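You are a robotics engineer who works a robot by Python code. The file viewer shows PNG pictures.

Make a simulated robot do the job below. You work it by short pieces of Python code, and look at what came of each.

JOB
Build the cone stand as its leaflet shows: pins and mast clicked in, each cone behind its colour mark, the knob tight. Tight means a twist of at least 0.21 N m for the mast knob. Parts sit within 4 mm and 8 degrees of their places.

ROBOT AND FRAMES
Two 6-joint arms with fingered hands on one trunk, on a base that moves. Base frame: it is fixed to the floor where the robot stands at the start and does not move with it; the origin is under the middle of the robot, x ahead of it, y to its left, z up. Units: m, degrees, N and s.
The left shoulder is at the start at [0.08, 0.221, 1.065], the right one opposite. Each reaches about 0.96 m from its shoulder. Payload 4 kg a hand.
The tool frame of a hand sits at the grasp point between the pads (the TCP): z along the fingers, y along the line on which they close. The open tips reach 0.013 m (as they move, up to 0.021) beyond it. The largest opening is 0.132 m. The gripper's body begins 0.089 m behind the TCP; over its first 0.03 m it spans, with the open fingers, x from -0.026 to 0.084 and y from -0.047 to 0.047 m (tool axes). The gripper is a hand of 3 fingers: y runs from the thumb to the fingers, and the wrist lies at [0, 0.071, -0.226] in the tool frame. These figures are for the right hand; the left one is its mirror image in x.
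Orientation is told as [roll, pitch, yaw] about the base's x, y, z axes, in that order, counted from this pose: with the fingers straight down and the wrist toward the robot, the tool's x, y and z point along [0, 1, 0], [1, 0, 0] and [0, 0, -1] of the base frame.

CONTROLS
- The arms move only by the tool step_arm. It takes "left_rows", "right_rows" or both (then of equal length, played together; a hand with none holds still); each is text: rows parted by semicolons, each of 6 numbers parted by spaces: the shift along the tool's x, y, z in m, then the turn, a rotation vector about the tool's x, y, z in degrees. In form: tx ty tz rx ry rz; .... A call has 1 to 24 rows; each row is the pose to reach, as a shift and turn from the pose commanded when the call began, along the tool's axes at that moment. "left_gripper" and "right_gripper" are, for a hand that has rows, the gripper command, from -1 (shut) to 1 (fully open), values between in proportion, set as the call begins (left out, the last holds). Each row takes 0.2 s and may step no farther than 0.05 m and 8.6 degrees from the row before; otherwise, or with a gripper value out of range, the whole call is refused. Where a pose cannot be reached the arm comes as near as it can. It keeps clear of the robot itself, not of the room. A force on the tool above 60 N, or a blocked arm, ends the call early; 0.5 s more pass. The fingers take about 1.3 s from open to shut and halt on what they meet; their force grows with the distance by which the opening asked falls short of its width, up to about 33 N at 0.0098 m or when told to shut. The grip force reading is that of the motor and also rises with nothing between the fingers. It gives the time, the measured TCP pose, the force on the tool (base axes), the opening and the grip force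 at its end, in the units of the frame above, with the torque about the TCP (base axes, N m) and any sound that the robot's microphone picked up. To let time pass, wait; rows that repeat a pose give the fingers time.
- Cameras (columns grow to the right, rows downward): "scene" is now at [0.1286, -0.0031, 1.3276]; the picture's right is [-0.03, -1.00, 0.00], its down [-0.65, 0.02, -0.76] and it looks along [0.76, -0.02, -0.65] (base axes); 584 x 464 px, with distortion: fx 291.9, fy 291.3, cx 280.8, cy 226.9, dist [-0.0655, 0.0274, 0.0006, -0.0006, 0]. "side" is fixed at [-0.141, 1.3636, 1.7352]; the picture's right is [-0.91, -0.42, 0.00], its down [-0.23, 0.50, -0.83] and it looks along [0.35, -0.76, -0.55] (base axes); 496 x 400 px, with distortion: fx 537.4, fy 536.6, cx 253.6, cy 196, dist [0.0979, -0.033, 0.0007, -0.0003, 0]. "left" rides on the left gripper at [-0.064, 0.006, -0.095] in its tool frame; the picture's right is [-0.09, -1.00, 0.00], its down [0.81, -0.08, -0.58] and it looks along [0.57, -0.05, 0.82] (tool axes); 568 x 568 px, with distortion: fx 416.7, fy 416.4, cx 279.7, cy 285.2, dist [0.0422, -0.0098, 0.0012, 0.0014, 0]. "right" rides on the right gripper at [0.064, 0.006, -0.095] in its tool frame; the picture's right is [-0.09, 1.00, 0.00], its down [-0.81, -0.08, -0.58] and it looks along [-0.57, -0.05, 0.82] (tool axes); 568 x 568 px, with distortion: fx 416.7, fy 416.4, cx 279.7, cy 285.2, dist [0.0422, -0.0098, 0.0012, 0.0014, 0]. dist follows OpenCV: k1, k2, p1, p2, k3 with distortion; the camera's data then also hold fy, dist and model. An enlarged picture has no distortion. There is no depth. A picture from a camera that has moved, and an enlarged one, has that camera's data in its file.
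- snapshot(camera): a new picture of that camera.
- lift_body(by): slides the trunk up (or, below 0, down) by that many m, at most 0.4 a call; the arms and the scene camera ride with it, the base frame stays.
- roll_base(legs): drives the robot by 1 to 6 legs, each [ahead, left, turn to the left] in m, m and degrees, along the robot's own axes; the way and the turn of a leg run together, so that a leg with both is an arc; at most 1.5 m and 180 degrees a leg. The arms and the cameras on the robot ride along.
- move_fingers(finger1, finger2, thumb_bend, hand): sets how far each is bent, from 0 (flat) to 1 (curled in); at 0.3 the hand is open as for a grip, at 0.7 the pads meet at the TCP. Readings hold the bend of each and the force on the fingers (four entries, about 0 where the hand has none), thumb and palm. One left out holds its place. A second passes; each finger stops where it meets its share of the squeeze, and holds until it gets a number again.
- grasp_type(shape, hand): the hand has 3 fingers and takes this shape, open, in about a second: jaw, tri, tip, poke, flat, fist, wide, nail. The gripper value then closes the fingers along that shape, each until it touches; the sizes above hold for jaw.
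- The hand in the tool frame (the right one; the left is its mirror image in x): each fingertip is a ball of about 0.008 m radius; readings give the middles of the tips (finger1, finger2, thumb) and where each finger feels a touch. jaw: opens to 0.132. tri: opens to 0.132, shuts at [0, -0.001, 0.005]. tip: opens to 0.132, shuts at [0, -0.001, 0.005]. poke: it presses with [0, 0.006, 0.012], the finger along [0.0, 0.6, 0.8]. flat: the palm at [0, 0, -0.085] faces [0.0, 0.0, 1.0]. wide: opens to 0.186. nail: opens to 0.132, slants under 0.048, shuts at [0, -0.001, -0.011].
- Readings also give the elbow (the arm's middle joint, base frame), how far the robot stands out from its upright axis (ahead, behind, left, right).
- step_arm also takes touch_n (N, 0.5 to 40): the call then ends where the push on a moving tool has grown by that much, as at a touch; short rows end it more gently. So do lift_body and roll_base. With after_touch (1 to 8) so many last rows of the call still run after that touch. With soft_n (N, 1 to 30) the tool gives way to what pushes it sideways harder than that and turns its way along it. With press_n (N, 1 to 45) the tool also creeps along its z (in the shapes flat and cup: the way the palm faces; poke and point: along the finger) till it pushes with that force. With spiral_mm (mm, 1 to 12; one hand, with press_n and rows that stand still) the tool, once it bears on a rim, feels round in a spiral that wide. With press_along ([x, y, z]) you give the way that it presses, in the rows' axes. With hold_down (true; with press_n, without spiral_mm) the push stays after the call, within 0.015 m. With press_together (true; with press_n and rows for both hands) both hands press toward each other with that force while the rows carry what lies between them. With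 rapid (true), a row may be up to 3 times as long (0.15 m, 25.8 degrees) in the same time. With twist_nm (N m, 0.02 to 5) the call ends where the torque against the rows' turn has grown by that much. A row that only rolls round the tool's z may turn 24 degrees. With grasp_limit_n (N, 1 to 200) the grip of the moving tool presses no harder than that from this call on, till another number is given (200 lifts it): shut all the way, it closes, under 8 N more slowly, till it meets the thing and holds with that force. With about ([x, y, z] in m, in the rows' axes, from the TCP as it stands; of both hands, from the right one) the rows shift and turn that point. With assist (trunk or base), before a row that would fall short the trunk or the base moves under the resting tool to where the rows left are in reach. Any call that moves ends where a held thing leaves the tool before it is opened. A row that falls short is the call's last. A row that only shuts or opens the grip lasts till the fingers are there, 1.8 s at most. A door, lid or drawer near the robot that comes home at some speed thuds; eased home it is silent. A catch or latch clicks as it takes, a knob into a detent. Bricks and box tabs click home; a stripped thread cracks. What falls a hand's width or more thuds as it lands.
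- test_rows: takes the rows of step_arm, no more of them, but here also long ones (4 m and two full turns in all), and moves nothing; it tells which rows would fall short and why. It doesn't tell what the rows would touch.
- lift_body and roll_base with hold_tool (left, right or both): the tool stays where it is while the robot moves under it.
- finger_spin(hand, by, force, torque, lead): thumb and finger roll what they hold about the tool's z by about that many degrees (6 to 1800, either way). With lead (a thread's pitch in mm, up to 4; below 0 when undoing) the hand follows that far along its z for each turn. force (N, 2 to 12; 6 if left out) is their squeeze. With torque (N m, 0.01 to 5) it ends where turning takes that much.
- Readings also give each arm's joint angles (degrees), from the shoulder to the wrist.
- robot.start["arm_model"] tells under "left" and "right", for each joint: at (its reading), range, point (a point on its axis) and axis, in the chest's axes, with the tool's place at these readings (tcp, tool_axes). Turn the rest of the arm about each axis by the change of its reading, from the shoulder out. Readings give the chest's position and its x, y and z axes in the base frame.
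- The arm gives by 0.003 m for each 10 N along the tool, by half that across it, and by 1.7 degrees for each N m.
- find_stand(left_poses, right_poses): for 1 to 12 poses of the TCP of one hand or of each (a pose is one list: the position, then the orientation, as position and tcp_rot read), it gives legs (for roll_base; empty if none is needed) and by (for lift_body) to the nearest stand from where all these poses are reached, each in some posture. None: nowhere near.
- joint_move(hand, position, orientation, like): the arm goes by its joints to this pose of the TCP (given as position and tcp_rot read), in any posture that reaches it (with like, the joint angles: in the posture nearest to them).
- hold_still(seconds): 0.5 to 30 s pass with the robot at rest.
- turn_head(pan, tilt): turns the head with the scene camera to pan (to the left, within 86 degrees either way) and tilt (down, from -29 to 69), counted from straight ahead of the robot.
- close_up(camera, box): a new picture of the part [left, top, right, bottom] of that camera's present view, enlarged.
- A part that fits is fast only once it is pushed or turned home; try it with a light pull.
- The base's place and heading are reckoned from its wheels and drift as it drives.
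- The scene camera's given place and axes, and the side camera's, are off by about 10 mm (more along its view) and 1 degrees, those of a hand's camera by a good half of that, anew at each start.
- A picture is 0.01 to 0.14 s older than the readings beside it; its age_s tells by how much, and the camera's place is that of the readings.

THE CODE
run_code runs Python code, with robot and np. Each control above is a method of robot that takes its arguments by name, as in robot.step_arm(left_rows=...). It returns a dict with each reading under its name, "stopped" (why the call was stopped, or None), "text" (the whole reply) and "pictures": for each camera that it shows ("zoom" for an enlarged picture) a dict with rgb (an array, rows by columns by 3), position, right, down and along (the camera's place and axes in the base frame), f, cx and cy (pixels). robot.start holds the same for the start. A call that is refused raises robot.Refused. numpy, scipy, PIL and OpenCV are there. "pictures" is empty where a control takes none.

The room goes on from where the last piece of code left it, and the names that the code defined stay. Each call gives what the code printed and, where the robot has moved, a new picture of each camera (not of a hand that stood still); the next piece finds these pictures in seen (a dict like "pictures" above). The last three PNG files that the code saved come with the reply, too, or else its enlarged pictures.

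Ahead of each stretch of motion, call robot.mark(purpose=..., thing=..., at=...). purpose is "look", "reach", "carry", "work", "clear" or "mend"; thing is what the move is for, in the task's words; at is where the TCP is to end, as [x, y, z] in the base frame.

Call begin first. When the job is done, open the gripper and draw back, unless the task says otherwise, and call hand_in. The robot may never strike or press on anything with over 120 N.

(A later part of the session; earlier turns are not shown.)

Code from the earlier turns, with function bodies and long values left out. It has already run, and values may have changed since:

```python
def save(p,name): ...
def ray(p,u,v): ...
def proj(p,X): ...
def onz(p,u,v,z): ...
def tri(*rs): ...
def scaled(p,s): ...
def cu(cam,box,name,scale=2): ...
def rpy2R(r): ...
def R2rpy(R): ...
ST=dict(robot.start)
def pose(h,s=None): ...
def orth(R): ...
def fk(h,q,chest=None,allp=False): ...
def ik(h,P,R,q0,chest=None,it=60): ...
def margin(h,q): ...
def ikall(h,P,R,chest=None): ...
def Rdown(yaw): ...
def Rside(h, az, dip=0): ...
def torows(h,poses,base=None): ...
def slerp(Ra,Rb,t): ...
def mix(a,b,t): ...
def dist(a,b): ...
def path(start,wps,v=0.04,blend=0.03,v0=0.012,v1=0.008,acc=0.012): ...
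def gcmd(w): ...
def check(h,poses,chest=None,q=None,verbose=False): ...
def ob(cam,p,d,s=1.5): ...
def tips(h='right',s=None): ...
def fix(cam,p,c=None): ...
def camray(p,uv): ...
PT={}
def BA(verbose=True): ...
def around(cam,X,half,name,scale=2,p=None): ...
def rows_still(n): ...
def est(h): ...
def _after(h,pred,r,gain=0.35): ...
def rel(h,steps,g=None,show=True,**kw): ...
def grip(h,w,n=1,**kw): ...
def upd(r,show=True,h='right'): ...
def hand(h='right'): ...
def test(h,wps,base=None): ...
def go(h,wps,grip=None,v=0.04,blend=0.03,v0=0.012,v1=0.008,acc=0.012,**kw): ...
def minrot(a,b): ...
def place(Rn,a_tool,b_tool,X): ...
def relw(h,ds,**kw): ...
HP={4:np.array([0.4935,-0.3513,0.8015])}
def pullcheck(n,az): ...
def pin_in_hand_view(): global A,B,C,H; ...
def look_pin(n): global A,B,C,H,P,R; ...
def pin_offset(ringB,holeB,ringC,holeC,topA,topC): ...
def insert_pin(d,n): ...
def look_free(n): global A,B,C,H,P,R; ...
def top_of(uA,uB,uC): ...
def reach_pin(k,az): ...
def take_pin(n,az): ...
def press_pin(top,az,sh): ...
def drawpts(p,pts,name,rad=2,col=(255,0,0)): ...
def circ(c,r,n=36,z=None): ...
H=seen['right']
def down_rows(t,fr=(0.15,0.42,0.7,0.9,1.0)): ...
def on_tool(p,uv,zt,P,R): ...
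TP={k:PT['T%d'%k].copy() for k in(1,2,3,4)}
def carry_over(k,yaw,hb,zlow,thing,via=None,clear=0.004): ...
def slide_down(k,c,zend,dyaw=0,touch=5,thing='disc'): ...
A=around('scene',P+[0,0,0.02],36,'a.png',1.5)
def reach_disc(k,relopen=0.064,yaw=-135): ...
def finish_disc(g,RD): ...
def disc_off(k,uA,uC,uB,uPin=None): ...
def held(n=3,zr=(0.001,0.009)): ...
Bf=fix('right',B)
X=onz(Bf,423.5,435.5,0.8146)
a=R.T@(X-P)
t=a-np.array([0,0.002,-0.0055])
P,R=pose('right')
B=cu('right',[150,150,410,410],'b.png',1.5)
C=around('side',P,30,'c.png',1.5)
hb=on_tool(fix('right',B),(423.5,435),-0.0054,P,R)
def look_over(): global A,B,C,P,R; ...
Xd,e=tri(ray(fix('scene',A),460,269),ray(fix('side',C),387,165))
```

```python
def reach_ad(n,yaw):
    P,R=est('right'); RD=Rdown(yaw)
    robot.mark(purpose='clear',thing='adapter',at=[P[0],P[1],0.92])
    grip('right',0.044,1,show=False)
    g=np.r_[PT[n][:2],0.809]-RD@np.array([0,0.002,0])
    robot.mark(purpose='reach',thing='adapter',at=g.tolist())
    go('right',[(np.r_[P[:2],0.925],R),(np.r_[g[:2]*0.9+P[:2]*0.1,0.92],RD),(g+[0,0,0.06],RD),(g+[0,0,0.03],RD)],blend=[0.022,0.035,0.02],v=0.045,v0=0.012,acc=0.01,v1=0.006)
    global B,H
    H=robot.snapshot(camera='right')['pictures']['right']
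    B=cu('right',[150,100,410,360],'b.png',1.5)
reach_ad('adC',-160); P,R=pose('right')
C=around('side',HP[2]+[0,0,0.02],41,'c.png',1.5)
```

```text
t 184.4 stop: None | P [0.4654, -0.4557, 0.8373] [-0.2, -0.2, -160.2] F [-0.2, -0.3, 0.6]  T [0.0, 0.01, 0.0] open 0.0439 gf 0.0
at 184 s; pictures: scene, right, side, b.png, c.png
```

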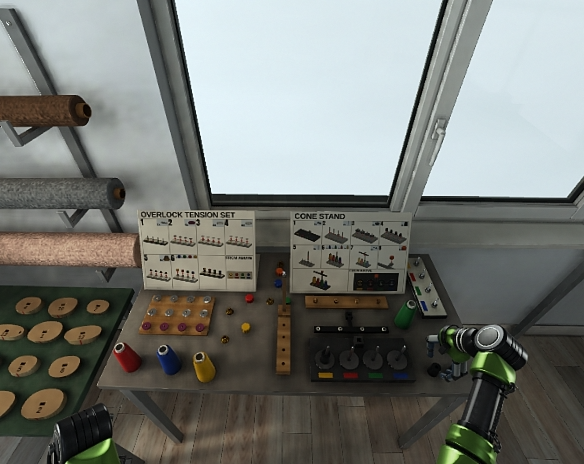

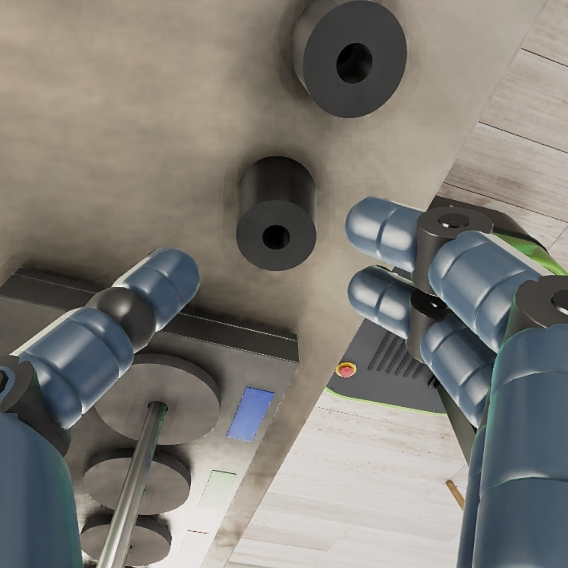

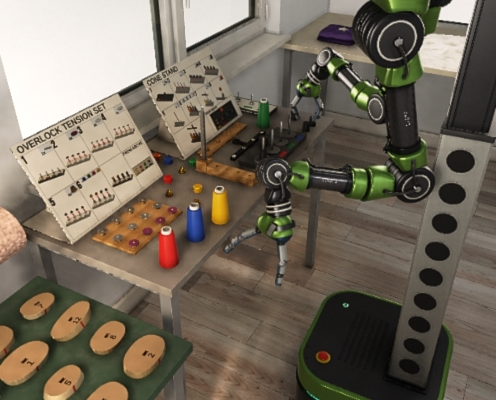

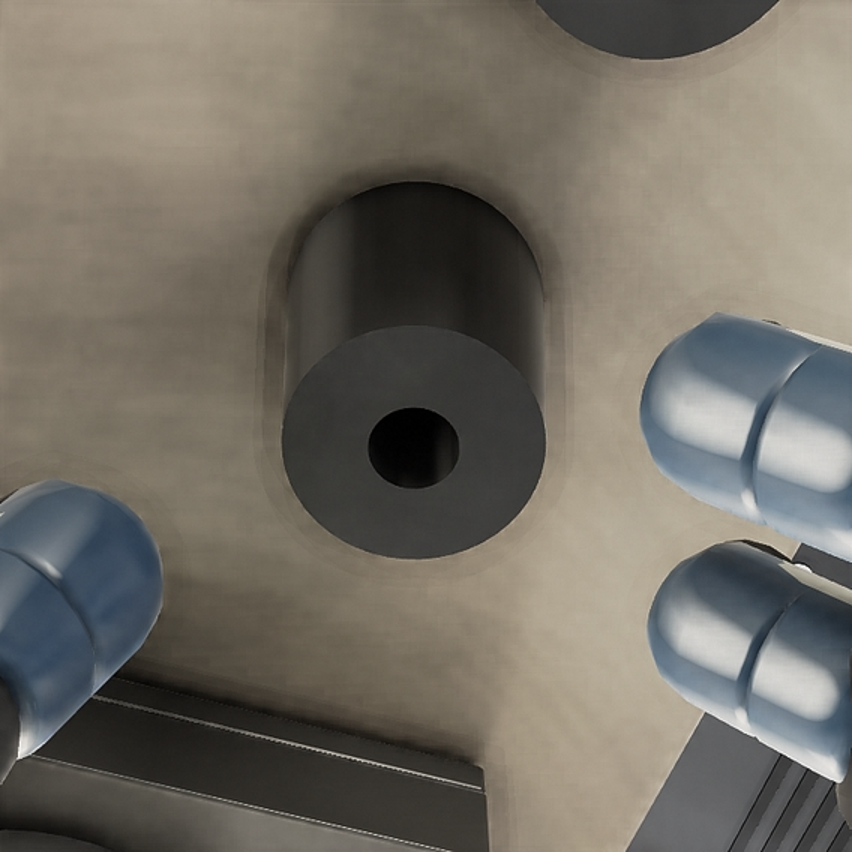

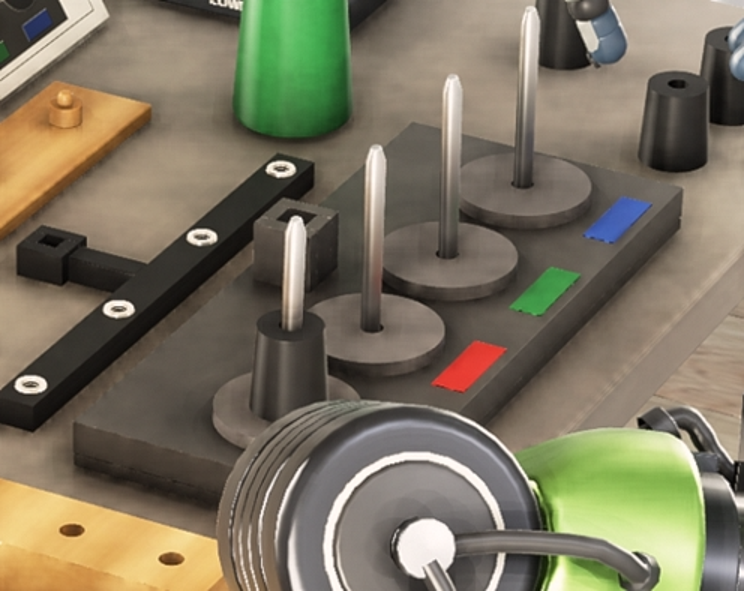

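```python
def take_ad(uv,k,yaw,bias):
    P,R=pose('right'); X=onz(fix('right',B),*uv,0.8146); a=R.T@(X-P); t=a-np.array([-0.001,0.0015,-0.0055]); print(X,t)
    assert np.abs(t[:2]).max()<0.006
    rel('right',down_rows(t),show=False)
    grip('right',0,1,grasp_limit_n=8); hand(); held()
    TP[k]=PT['T%d'%k]+np.r_[bias,0]
    carry_over(k,yaw,np.array([-0.001,0.001]),0.0272,'adapter'); look_over()
take_ad((413.5,448),2,-145,(0,0.001))
```

```text
[ 0.4637 -0.4563  0.8146] [0.001  0.0002 0.0282]
t 187.3 stop: None | P [0.4657, -0.4578, 0.8098] [-0.1, -0.2, -160.2] F [0.0, -0.5, -1.0] [0.11, -0.18, 0.08] T [0.01, 0.02, 0.02] open 0.0196 gf 5.9
{'finger forces': [2.1, 3.2, 0.0, 0.1, 5.3, 0.1], 'fingertips': [[0.0124, 0.0193, 0.0055], [-0.0122, 0.0178, 0.0057], [-0.0006, -0.0175, 0.0042]], 'touch': [[0.0081, 0.0152, 0.0053], [-0.0067, 0.0136, 0.0048], [0.0006, -0.0098, 0.0046]], 'joint angles': [39.3, 4.5, 0.0, 93.9, 34.4, -77.7, 119.7]} chest [0.0019, -0.0017, 1.3937]
t 190.4 stop: None | P [0.5037, -0.2065, 0.9189] [0.0, -0.1, -145.0] F [0.8, -0.2, -0.1]  T [0.0, 0.03, -0.03] open 0.019 gf 8.7
{'finger forces': [3.0, 4.3, 0.1, 0.1, 7.3, 0.0], 'fingertips': [[0.0119, 0.0172, 0.0048], [-0.0122, 0.0178, 0.0057], [0.0002, -0.0163, 0.0036]], 'touch': [[0.0065, 0.0146, 0.0048], [-0.008, 0.0135, 0.0056], [0.0001, -0.0102, 0.0032]], 'joint angles': [4.0, 1.1, 0.0, 116.5, 23.9, -85.0, 146.0]} chest [0.0014, 0.0003, 1.3932]
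at 190 s; pictures: scene, right, side, b.png, c.png, a.png
```

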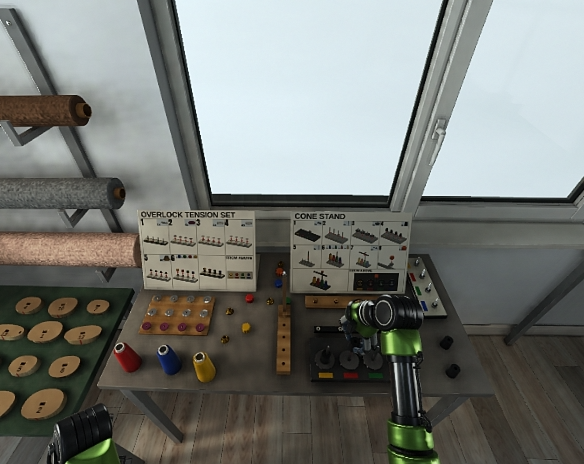

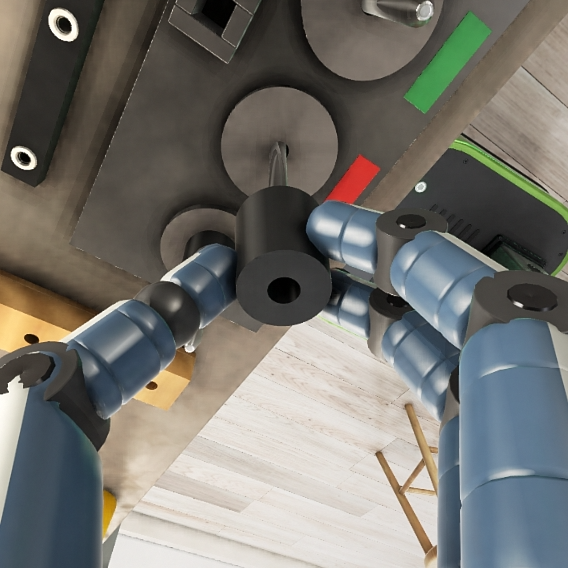

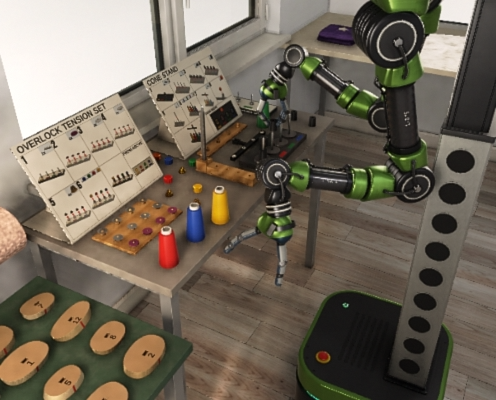

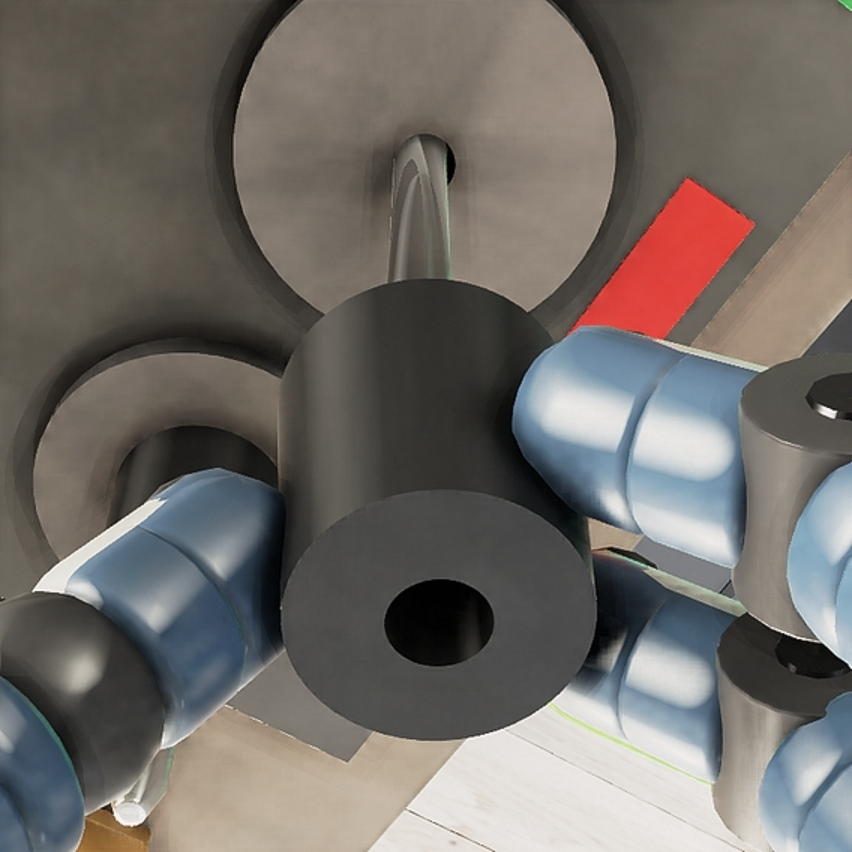

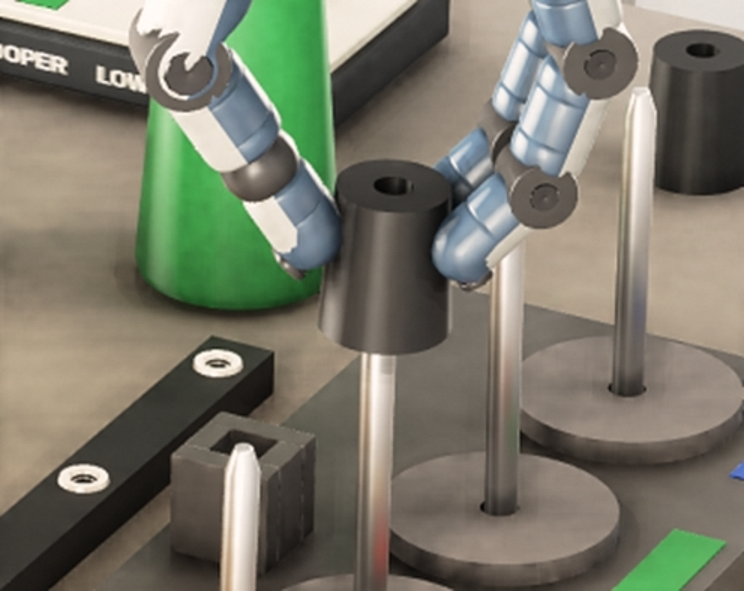

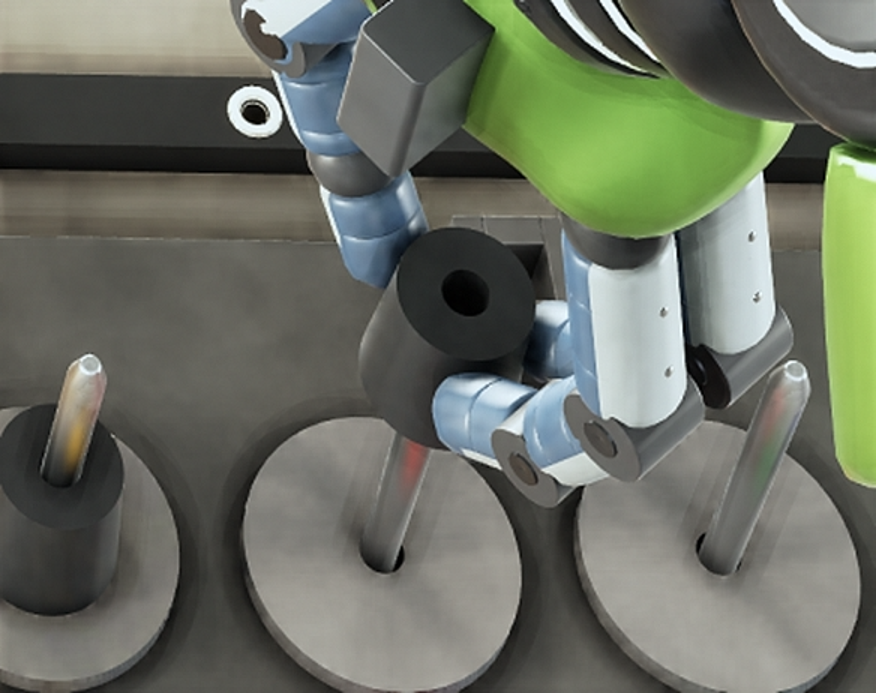

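```python
def ad_off(k,uA,uC,cbot,cpin,bbot,bpin):
    Xd,e=tri(ray(fix('scene',A),*uA),ray(fix('side',C),*uC)); c1=(PT['T%d'%k]-Xd)[:2]
    Cf=fix('side',C); dc=np.linalg.norm(PT['T%d'%k]-Cf['position']); s=(cpin-cbot)/C['f']*dc
    Bf=fix('right',B); b=(bpin-bbot)/B['f']*0.142
    M=np.array([Cf['right'][:2],Bf['right'][:2],[1,0],[0,1]]); y=np.r_[s,b,c1]; W=np.array([1,1,.5,.5])
    c=np.linalg.lstsq(M*W[:,None],y*W,rcond=None)[0]; print('top',Xd,e,c1,'side',s,'hand',b,'->',c); return c
c=ad_off(2,(466,292),(394,185),385,379,434,419)
assert np.linalg.norm(c)<0.005
r=slide_down(2,c,0.8325,thing='second adapter',touch=4)
assert ST['right_position'][2]<0.841
reach_ad('adB',-160); P,R=pose('right')
C=around('side',HP[2]+[0,0,0.02],41,'c.png',1.5)
```

```text
top [ 0.4998 -0.2073  0.9235] [0.2, 0.2] [ 0.0033 -0.0005] side -0.0013875958307134467 hand -0.0015534405426102175 -> [ 0.0023 -0.001 ]
t 194.7 stop: stopped in row 11 (right hand): the force on the tool changed by as much as was asked; the commanded pose now lies on the row's line, as far along as the tool got | P [0.5065, -0.2089, 0.8374] [0.0, -0.1, -145.0] F [-0.6, 0.7, 1.6]  T [-0.01, -0.03, -0.02] open 0.0191 gf 8.4
    {'stopped in row 11 (right hand)': "the force on the tool changed by as much as was asked; the commanded pose now lies on the row's line, as far along as the tool got"}
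{'finger forces': [3.3, 5.4, 0.0, 0.1, 7.4, 0.0], 'fingertips': [[0.0115, 0.0174, 0.0044], [-0.0119, 0.0173, 0.0049], [-0.0001, -0.0172, 0.0037]], 'touch': [[0.0072, 0.0135, 0.0049], [-0.0084, 0.0134, 0.005], [0.0008, -0.0093, 0.0043]], 'joint angles': [4.3, -1.6, 0.0, 105.5, 25.2, -72.6, 139.9]} chest [0.0014, 0.0004, 1.3932]
t 199.4 stop: None | P [0.4593, -0.5097, 0.8373] [0.0, 0.2, -159.8] F [-0.4, -0.3, 0.5]  T [0.0, 0.0, -0.01] open 0.0441 gf 0.1
at 199 s; pictures: scene, right, side, b.png, c.png
```

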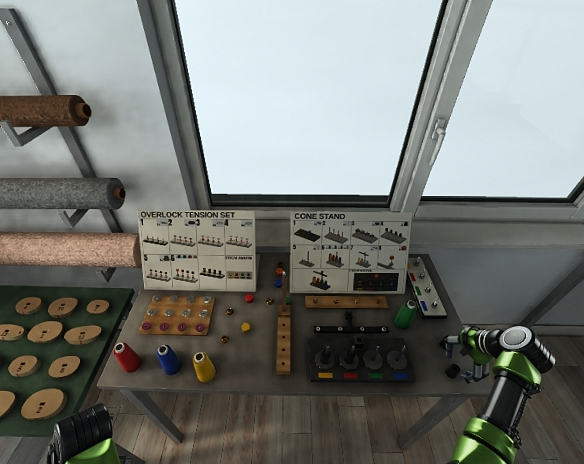

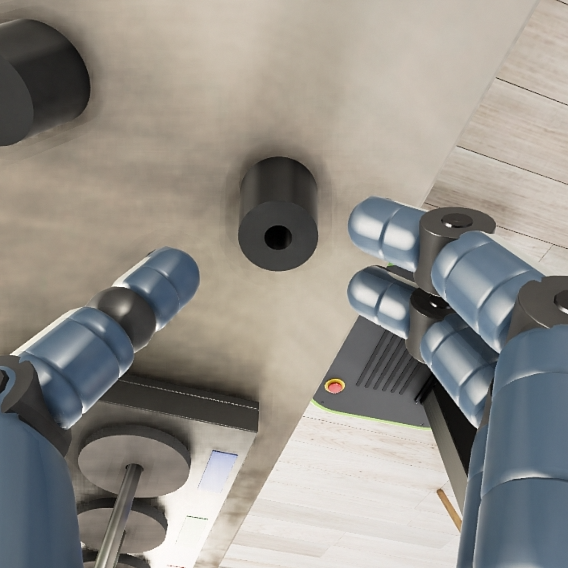

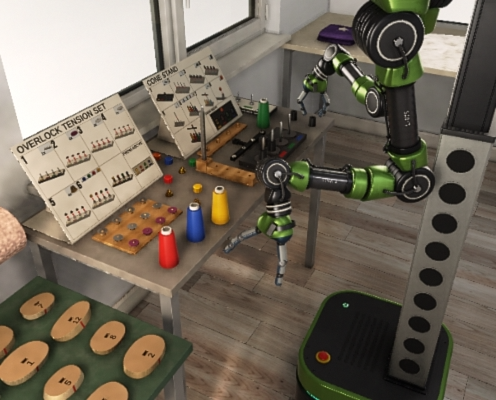

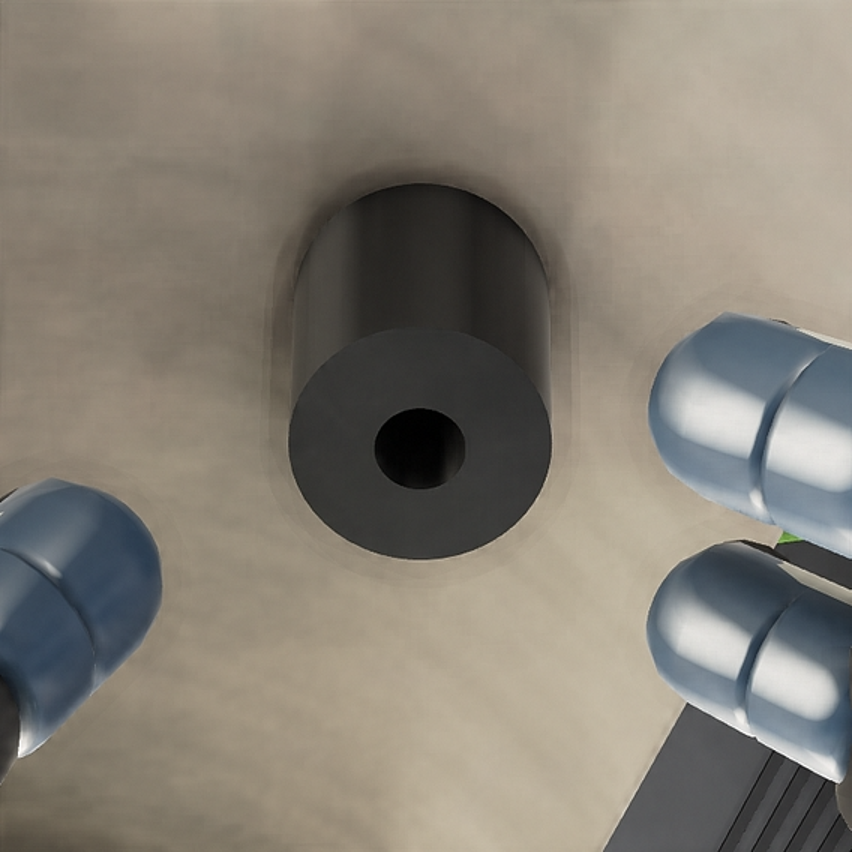

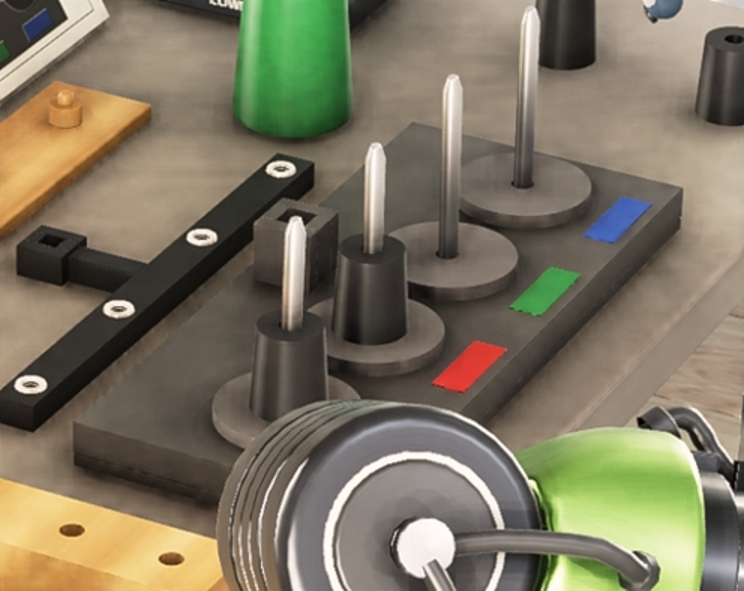

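```python
def take_ad(uv,k,yaw,bias):
    P,R=pose('right'); X=onz(fix('right',B),*uv,0.8146); a=R.T@(X-P); t=a-np.array([-0.0007,0.0015,-0.0055]); print(X,t)
    assert np.abs(t[:2]).max()<0.006
    rel('right',down_rows(t),show=False)
    grip('right',0,1,grasp_limit_n=8); hand(); held()
    TP[k]=PT['T%d'%k]+np.r_[bias,0]
    carry_over(k,yaw,np.array([-0.0012,0.002]),0.0272,'adapter'); look_over()
take_ad((420,448),3,-150,(0,0.0005))
```

```text
[ 0.4574 -0.5093  0.8146] [-0.0004  0.0002  0.0282]
t 202.6 stop: None | P [0.4587, -0.51, 0.8086] [-0.1, 0.2, -159.8] F [0.4, -0.6, 1.3] [-0.12, -0.13, 0.24] T [-0.05, -0.01, -0.01] open 0.0186 gf 8.0
{'finger forces': [3.2, 3.3, 0.0, 0.1, 6.9, 0.0], 'fingertips': [[0.0125, 0.0204, 0.0053], [-0.0128, 0.0181, 0.0052], [0.0001, -0.0165, 0.0041]], 'touch': [[0.0076, 0.0156, 0.0047], [-0.0072, 0.0141, 0.0058], [-0.0007, -0.0086, 0.0039]], 'joint angles': [45.2, 9.2, 0.0, 88.1, 36.5, -80.3, 113.8]} chest [0.0019, -0.0012, 1.3933]
t 205.7 stop: None | P [0.5028, -0.2782, 0.9195] [0.1, 0.1, -149.9] F [0.1, 0.0, 0.2]  T [0.03, 0.02, 0.0] open 0.0183 gf 6.8
{'finger forces': [3.3, 3.7, 0.0, 0.0, 6.8, 0.0], 'fingertips': [[0.0122, 0.0195, 0.0045], [-0.012, 0.0174, 0.005], [0.0001, -0.0165, 0.0041]], 'touch': [[0.0069, 0.0148, 0.0055], [-0.0072, 0.0133, 0.0052], [-0.0001, -0.0109, 0.0035]], 'joint angles': [14.3, 2.0, 0.0, 115.7, 26.6, -86.9, 141.7]} chest [0.0025, -0.0009, 1.3935]
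at 206 s; pictures: scene, right, side, b.png, c.png, a.png
```

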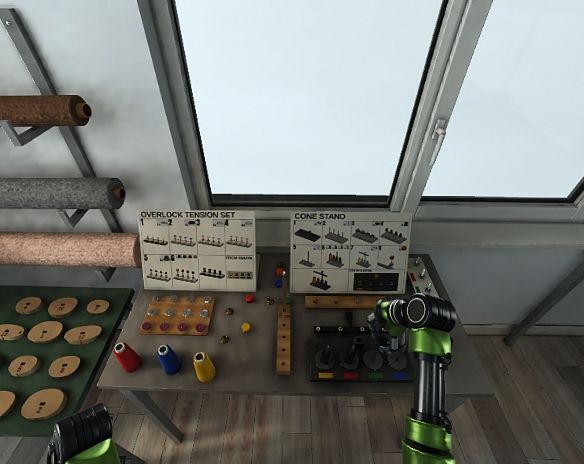

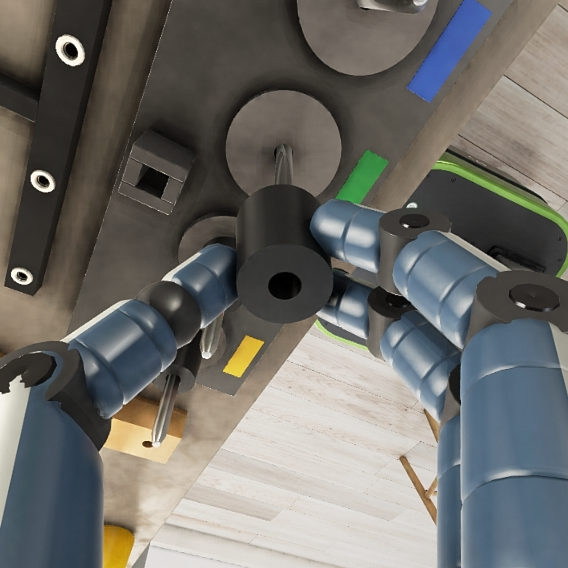

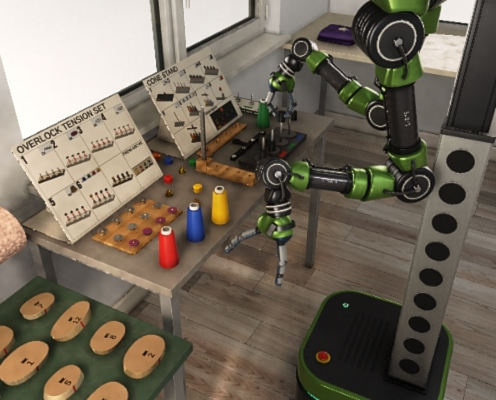

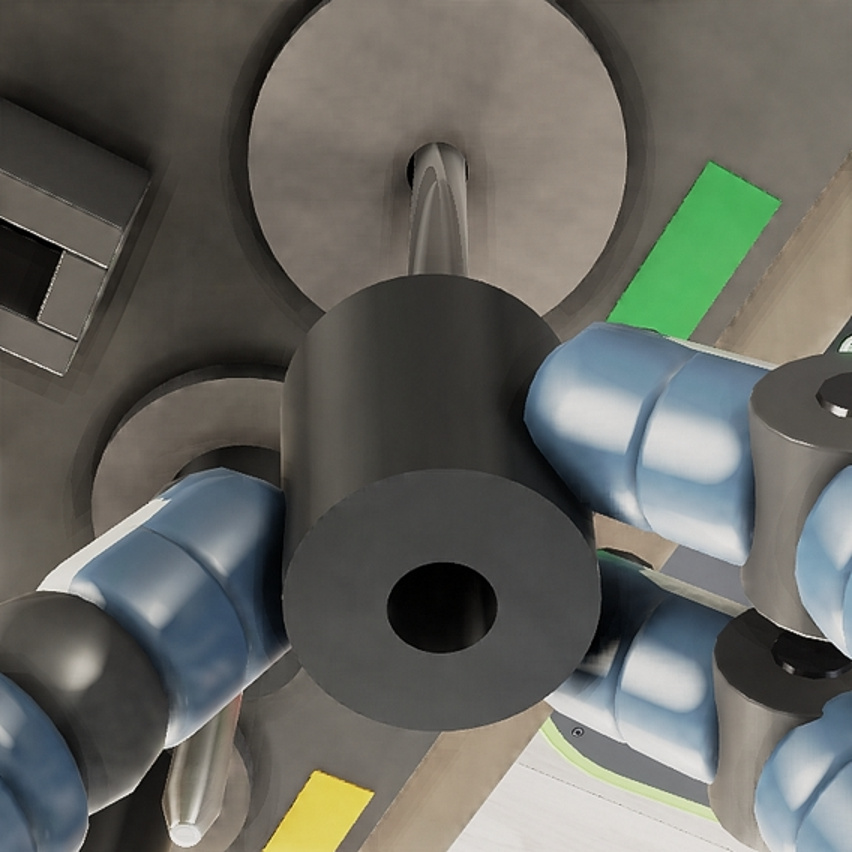

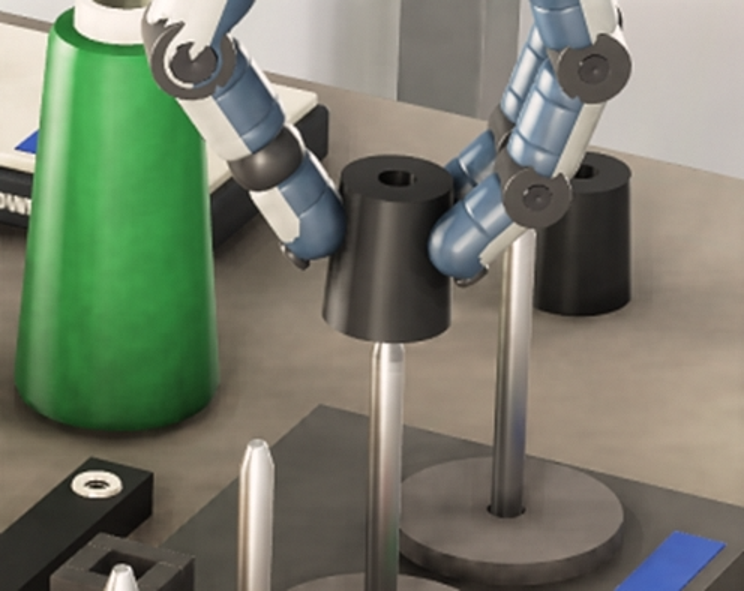

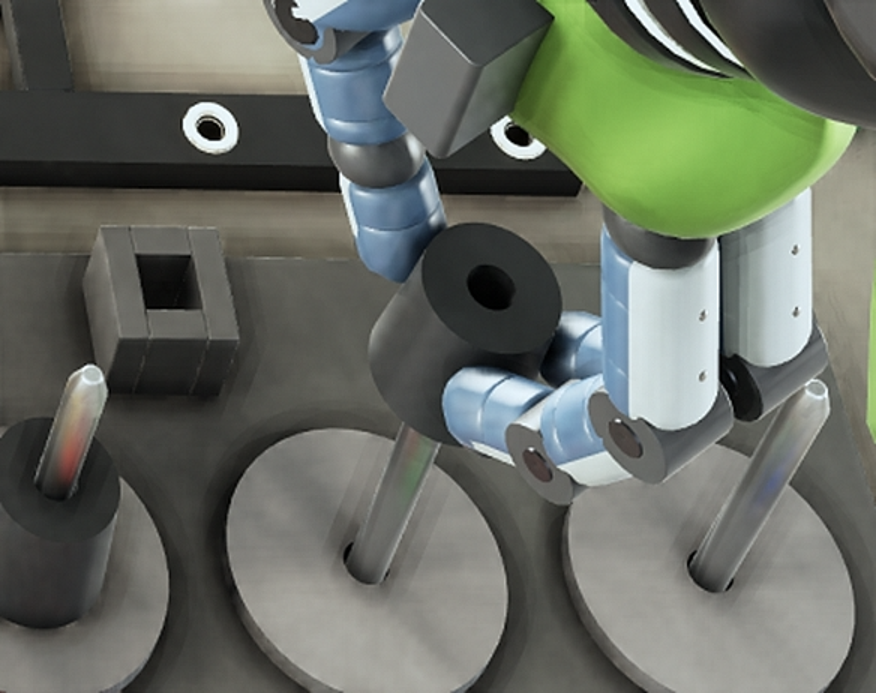

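```python
c=ad_off(3,(491,287),(397,178),387,389,437,439)
assert np.linalg.norm(c)<0.005
r=slide_down(3,c,0.8335,thing='third adapter',touch=4)
assert ST['right_position'][2]<0.841
reach_ad('adA',-155); P,R=pose('right')
C=around('side',HP[2]+[0,0,0.02],41,'c.png',1.5)
```

```text
top [ 0.4994 -0.2804  0.925 ] [0.1, 0.1] [0.0006 0.0016] side 0.000476764438820957 hand 0.00020712540568136234 -> [-0.0007  0.001 ]
t 210.2 stop: stopped in row 11 (right hand): the force on the tool changed by as much as was asked; the commanded pose now lies on the row's line, as far along as the tool got | P [0.5002, -0.2777, 0.837] [0.1, 0.3, -150.0] F [0.9, 0.1, 0.2]  T [0.01, 0.01, 0.01] open 0.0188 gf 7.9
    {'stopped in row 11 (right hand)': "the force on the tool changed by as much as was asked; the commanded pose now lies on the row's line, as far along as the tool got"}
{'finger forces': [4.2, 3.9, 0.1, 0.0, 8.0, 0.1], 'fingertips': [[0.0126, 0.0195, 0.0031], [-0.012, 0.0174, 0.005], [0.0001, -0.0168, 0.0043]], 'touch': [[0.0074, 0.0142, 0.0052], [-0.0074, 0.0124, 0.0057], [0.0, -0.0096, 0.0041]], 'joint angles': [14.6, -1.5, 0.0, 105.2, 28.0, -74.6, 135.0]} chest [0.0024, -0.0008, 1.3935]
t 214.9 stop: None | P [0.5469, -0.5319, 0.8383] [-0.1, -0.3, -155.1] F [0.4, -1.3, -0.1]  T [0.02, -0.01, -0.01] open 0.0428 gf 0.0
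at 215 s; pictures: scene, right, side, b.png, c.png
```

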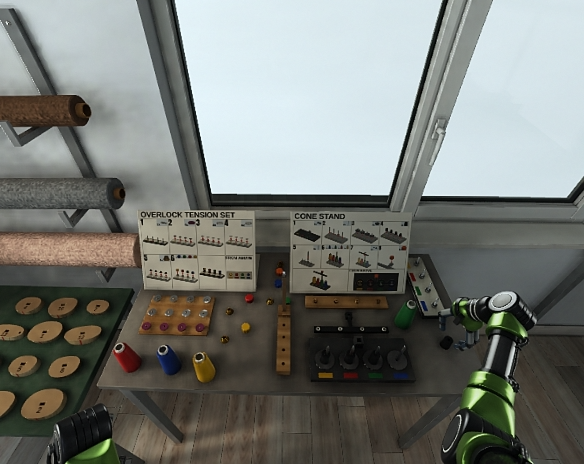

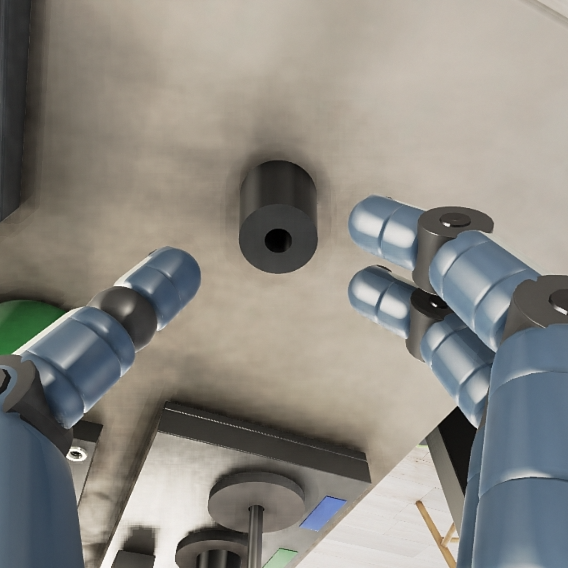

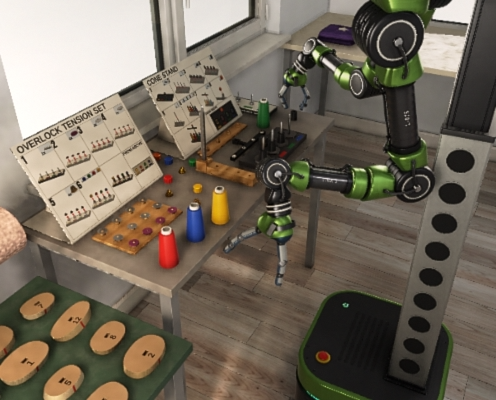

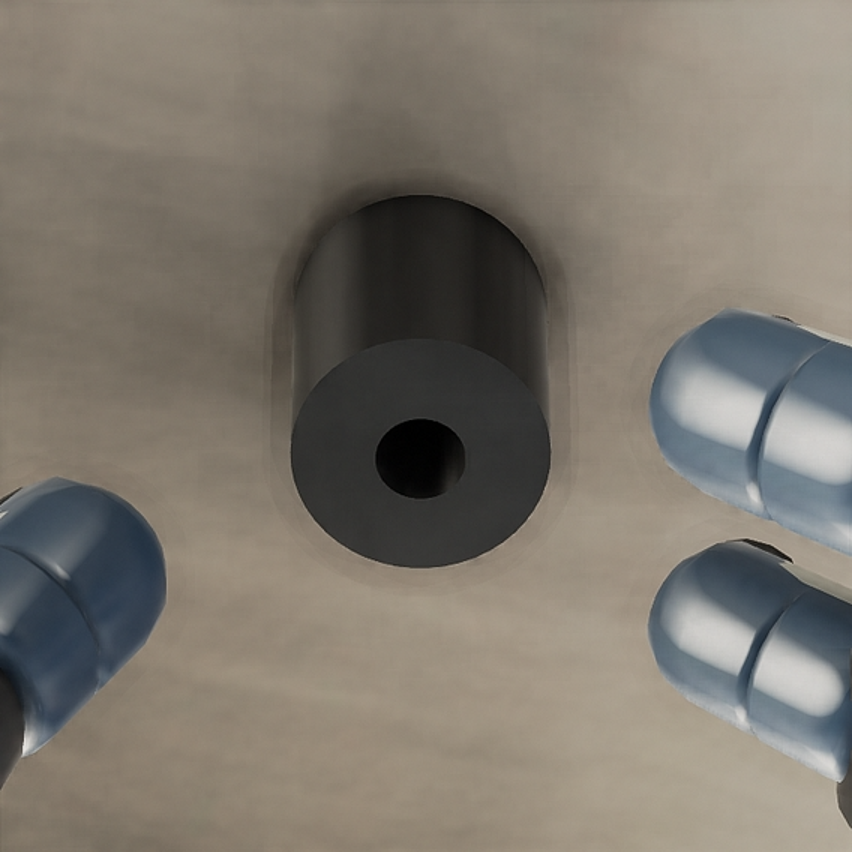

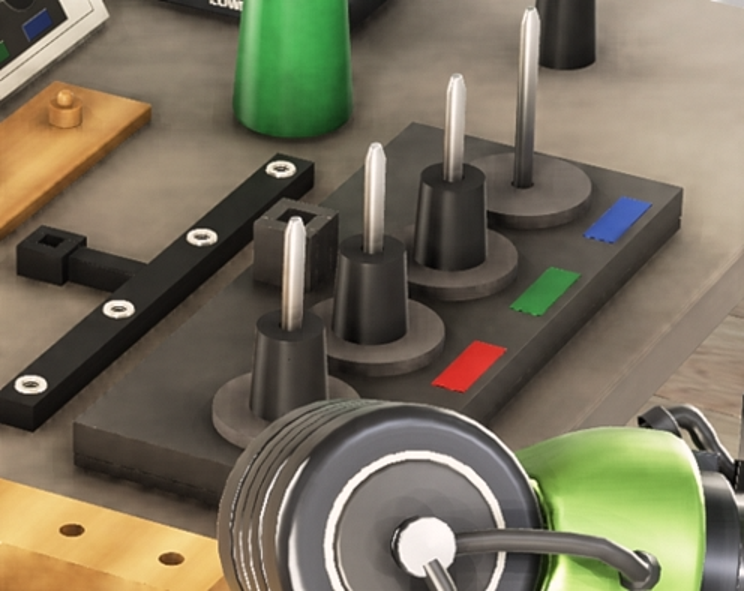

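```python
take_ad((420.5,458.5),4,-150,(0,0.0012))
```

```text
[ 0.5452 -0.5297  0.8146] [-0.002  -0.001   0.0292]
t 217.8 stop: None | P [0.5474, -0.5289, 0.809] [-0.1, -0.3, -155.1] F [0.7, -0.2, -0.1] [0.3, 0.11, 0.14] T [-0.02, 0.01, 0.0] open 0.0177 gf 5.5
{'finger forces': [4.3, 1.5, 0.0, 0.0, 5.7, 0.0], 'fingertips': [[0.0122, 0.0202, 0.0056], [-0.0126, 0.0181, 0.0053], [-0.0001, -0.016, 0.004]], 'touch': [[0.0091, 0.0143, 0.0064], [-0.006, 0.0141, 0.0059], [0.001, -0.0113, 0.004]], 'joint angles': [40.0, 23.0, 0.0, 68.8, 36.7, -75.7, 110.9]} chest [0.0019, -0.0008, 1.3946]
t 220.7 stop: None | P [0.4947, -0.3485, 0.9192] [0.0, 0.0, -150.1] F [-0.1, -0.6, -0.1]  T [0.01, -0.01, -0.03] open 0.0173 gf 8.3
{'finger forces': [6.7, 2.8, 0.0, 0.1, 8.7, 0.1], 'fingertips': [[0.0116, 0.0188, 0.0064], [-0.0118, 0.0168, 0.0052], [-0.0001, -0.016, 0.004]], 'touch': [[0.0095, 0.0141, 0.0063], [-0.0057, 0.0145, 0.0049], [-0.0001, -0.0109, 0.0055]], 'joint angles': [24.9, 4.4, 0.0, 112.8, 31.7, -91.2, 133.4]} chest [0.0014, -0.0004, 1.3937]
at 221 s; pictures: scene, right, side, b.png, c.png, a.png
```

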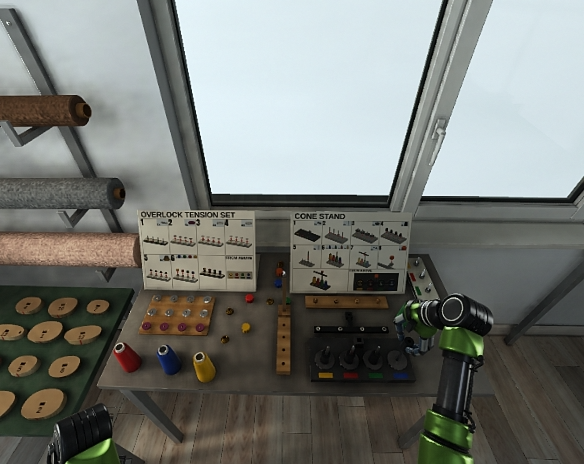

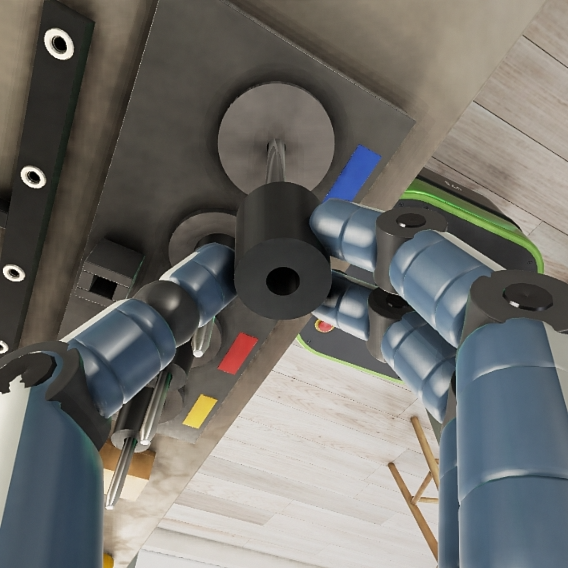

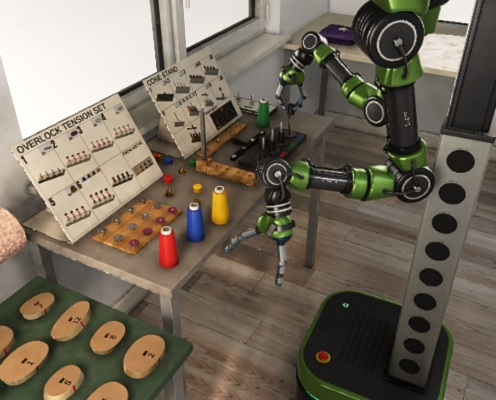

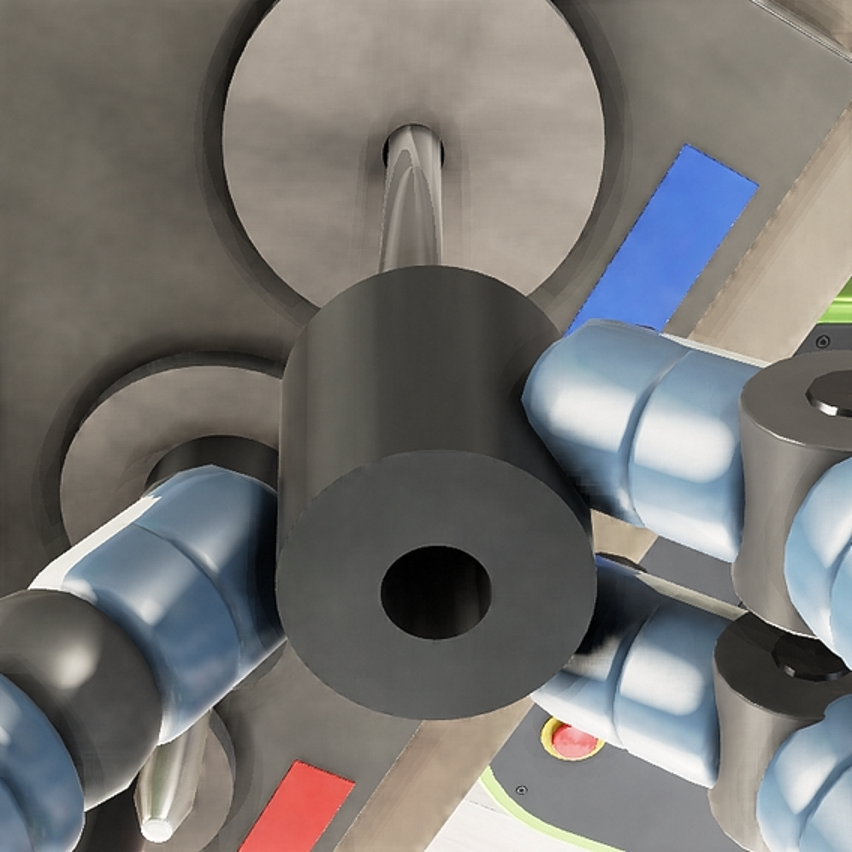

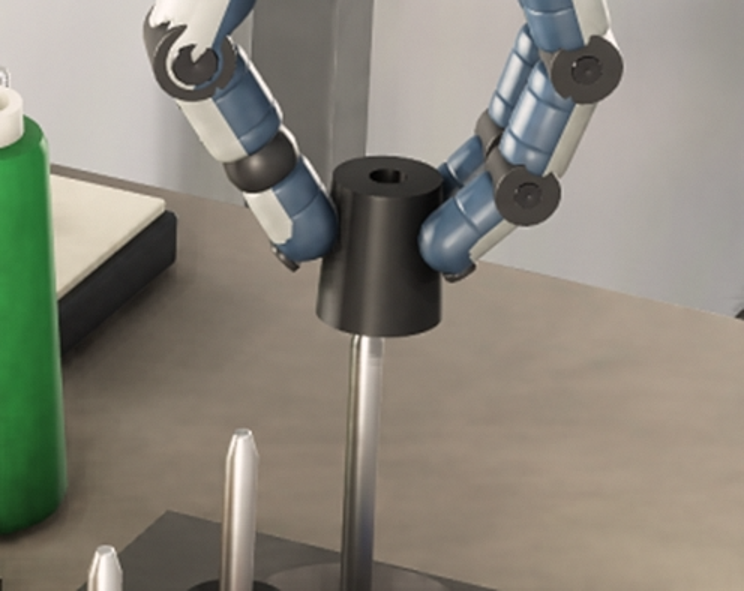

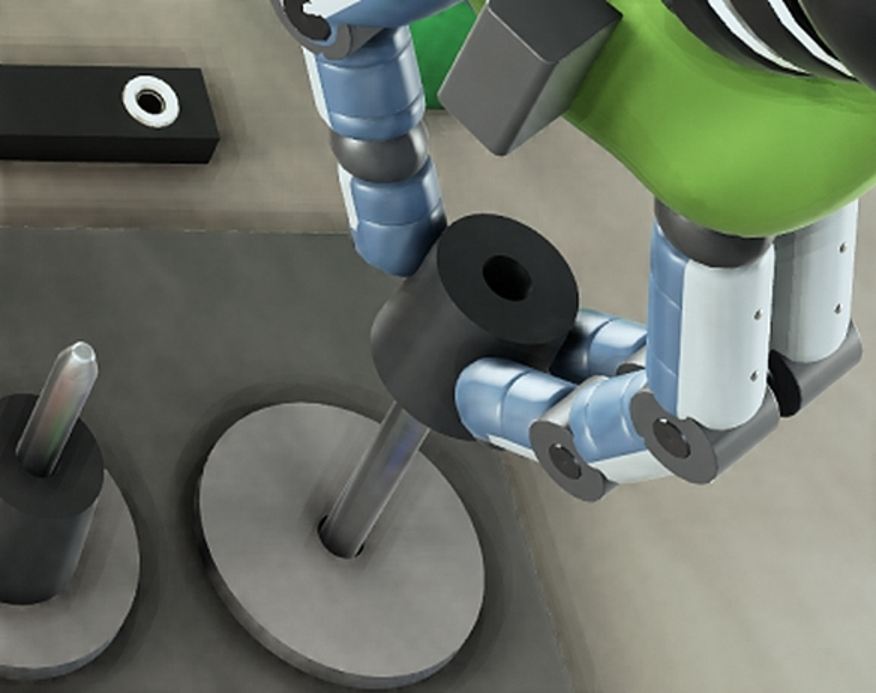

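```python
PT['T4']=np.array([0.4942,-0.3514,0.8873]); TP[4]=PT['T4'].copy()
c=ad_off(4,(507,278),(387,175),379,369,434,410)
assert np.linalg.norm(c)<0.005
r=slide_down(4,c,0.8335,thing='last adapter',touch=4)
look_over()
C=around('side',np.array([0.6746,-0.0236,0.92]),50,'c.png',2); A=around('scene',np.array([0.6746,-0.0236,0.92]),48,'a.png',1.5)
```

```text
top [ 0.492  -0.353   0.9247] [0.2, 0.2] [0.0022 0.0016] side -0.0024567020554120047 hand -0.002485504868176348 -> [0.002  0.0015]
t 225.2 stop: stopped in row 11 (right hand): the force on the tool changed by as much as was asked; the commanded pose now lies on the row's line, as far along as the tool got | P [0.4978, -0.3479, 0.8365] [0.0, -0.1, -150.1] F [0.1, 0.1, 1.3]  T [0.0, -0.01, -0.01] open 0.0181 gf 8.5
    {'stopped in row 11 (right hand)': "the force on the tool changed by as much as was asked; the commanded pose now lies on the row's line, as far along as the tool got"}
{'finger forces': [7.2, 3.4, 0.0, 0.0, 9.1, 0.0], 'fingertips': [[0.0123, 0.0185, 0.0052], [-0.0122, 0.0172, 0.0049], [-0.0001, -0.016, 0.004]], 'touch': [[0.0098, 0.0145, 0.0064], [-0.0058, 0.0141, 0.0052], [-0.0005, -0.0113, 0.0052]], 'joint angles': [24.6, 1.8, 0.0, 101.7, 32.1, -79.5, 126.4]} chest [0.0014, -0.0003, 1.3937]
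at 225 s; pictures: scene, right, side, b.png, c.png, a.png
```

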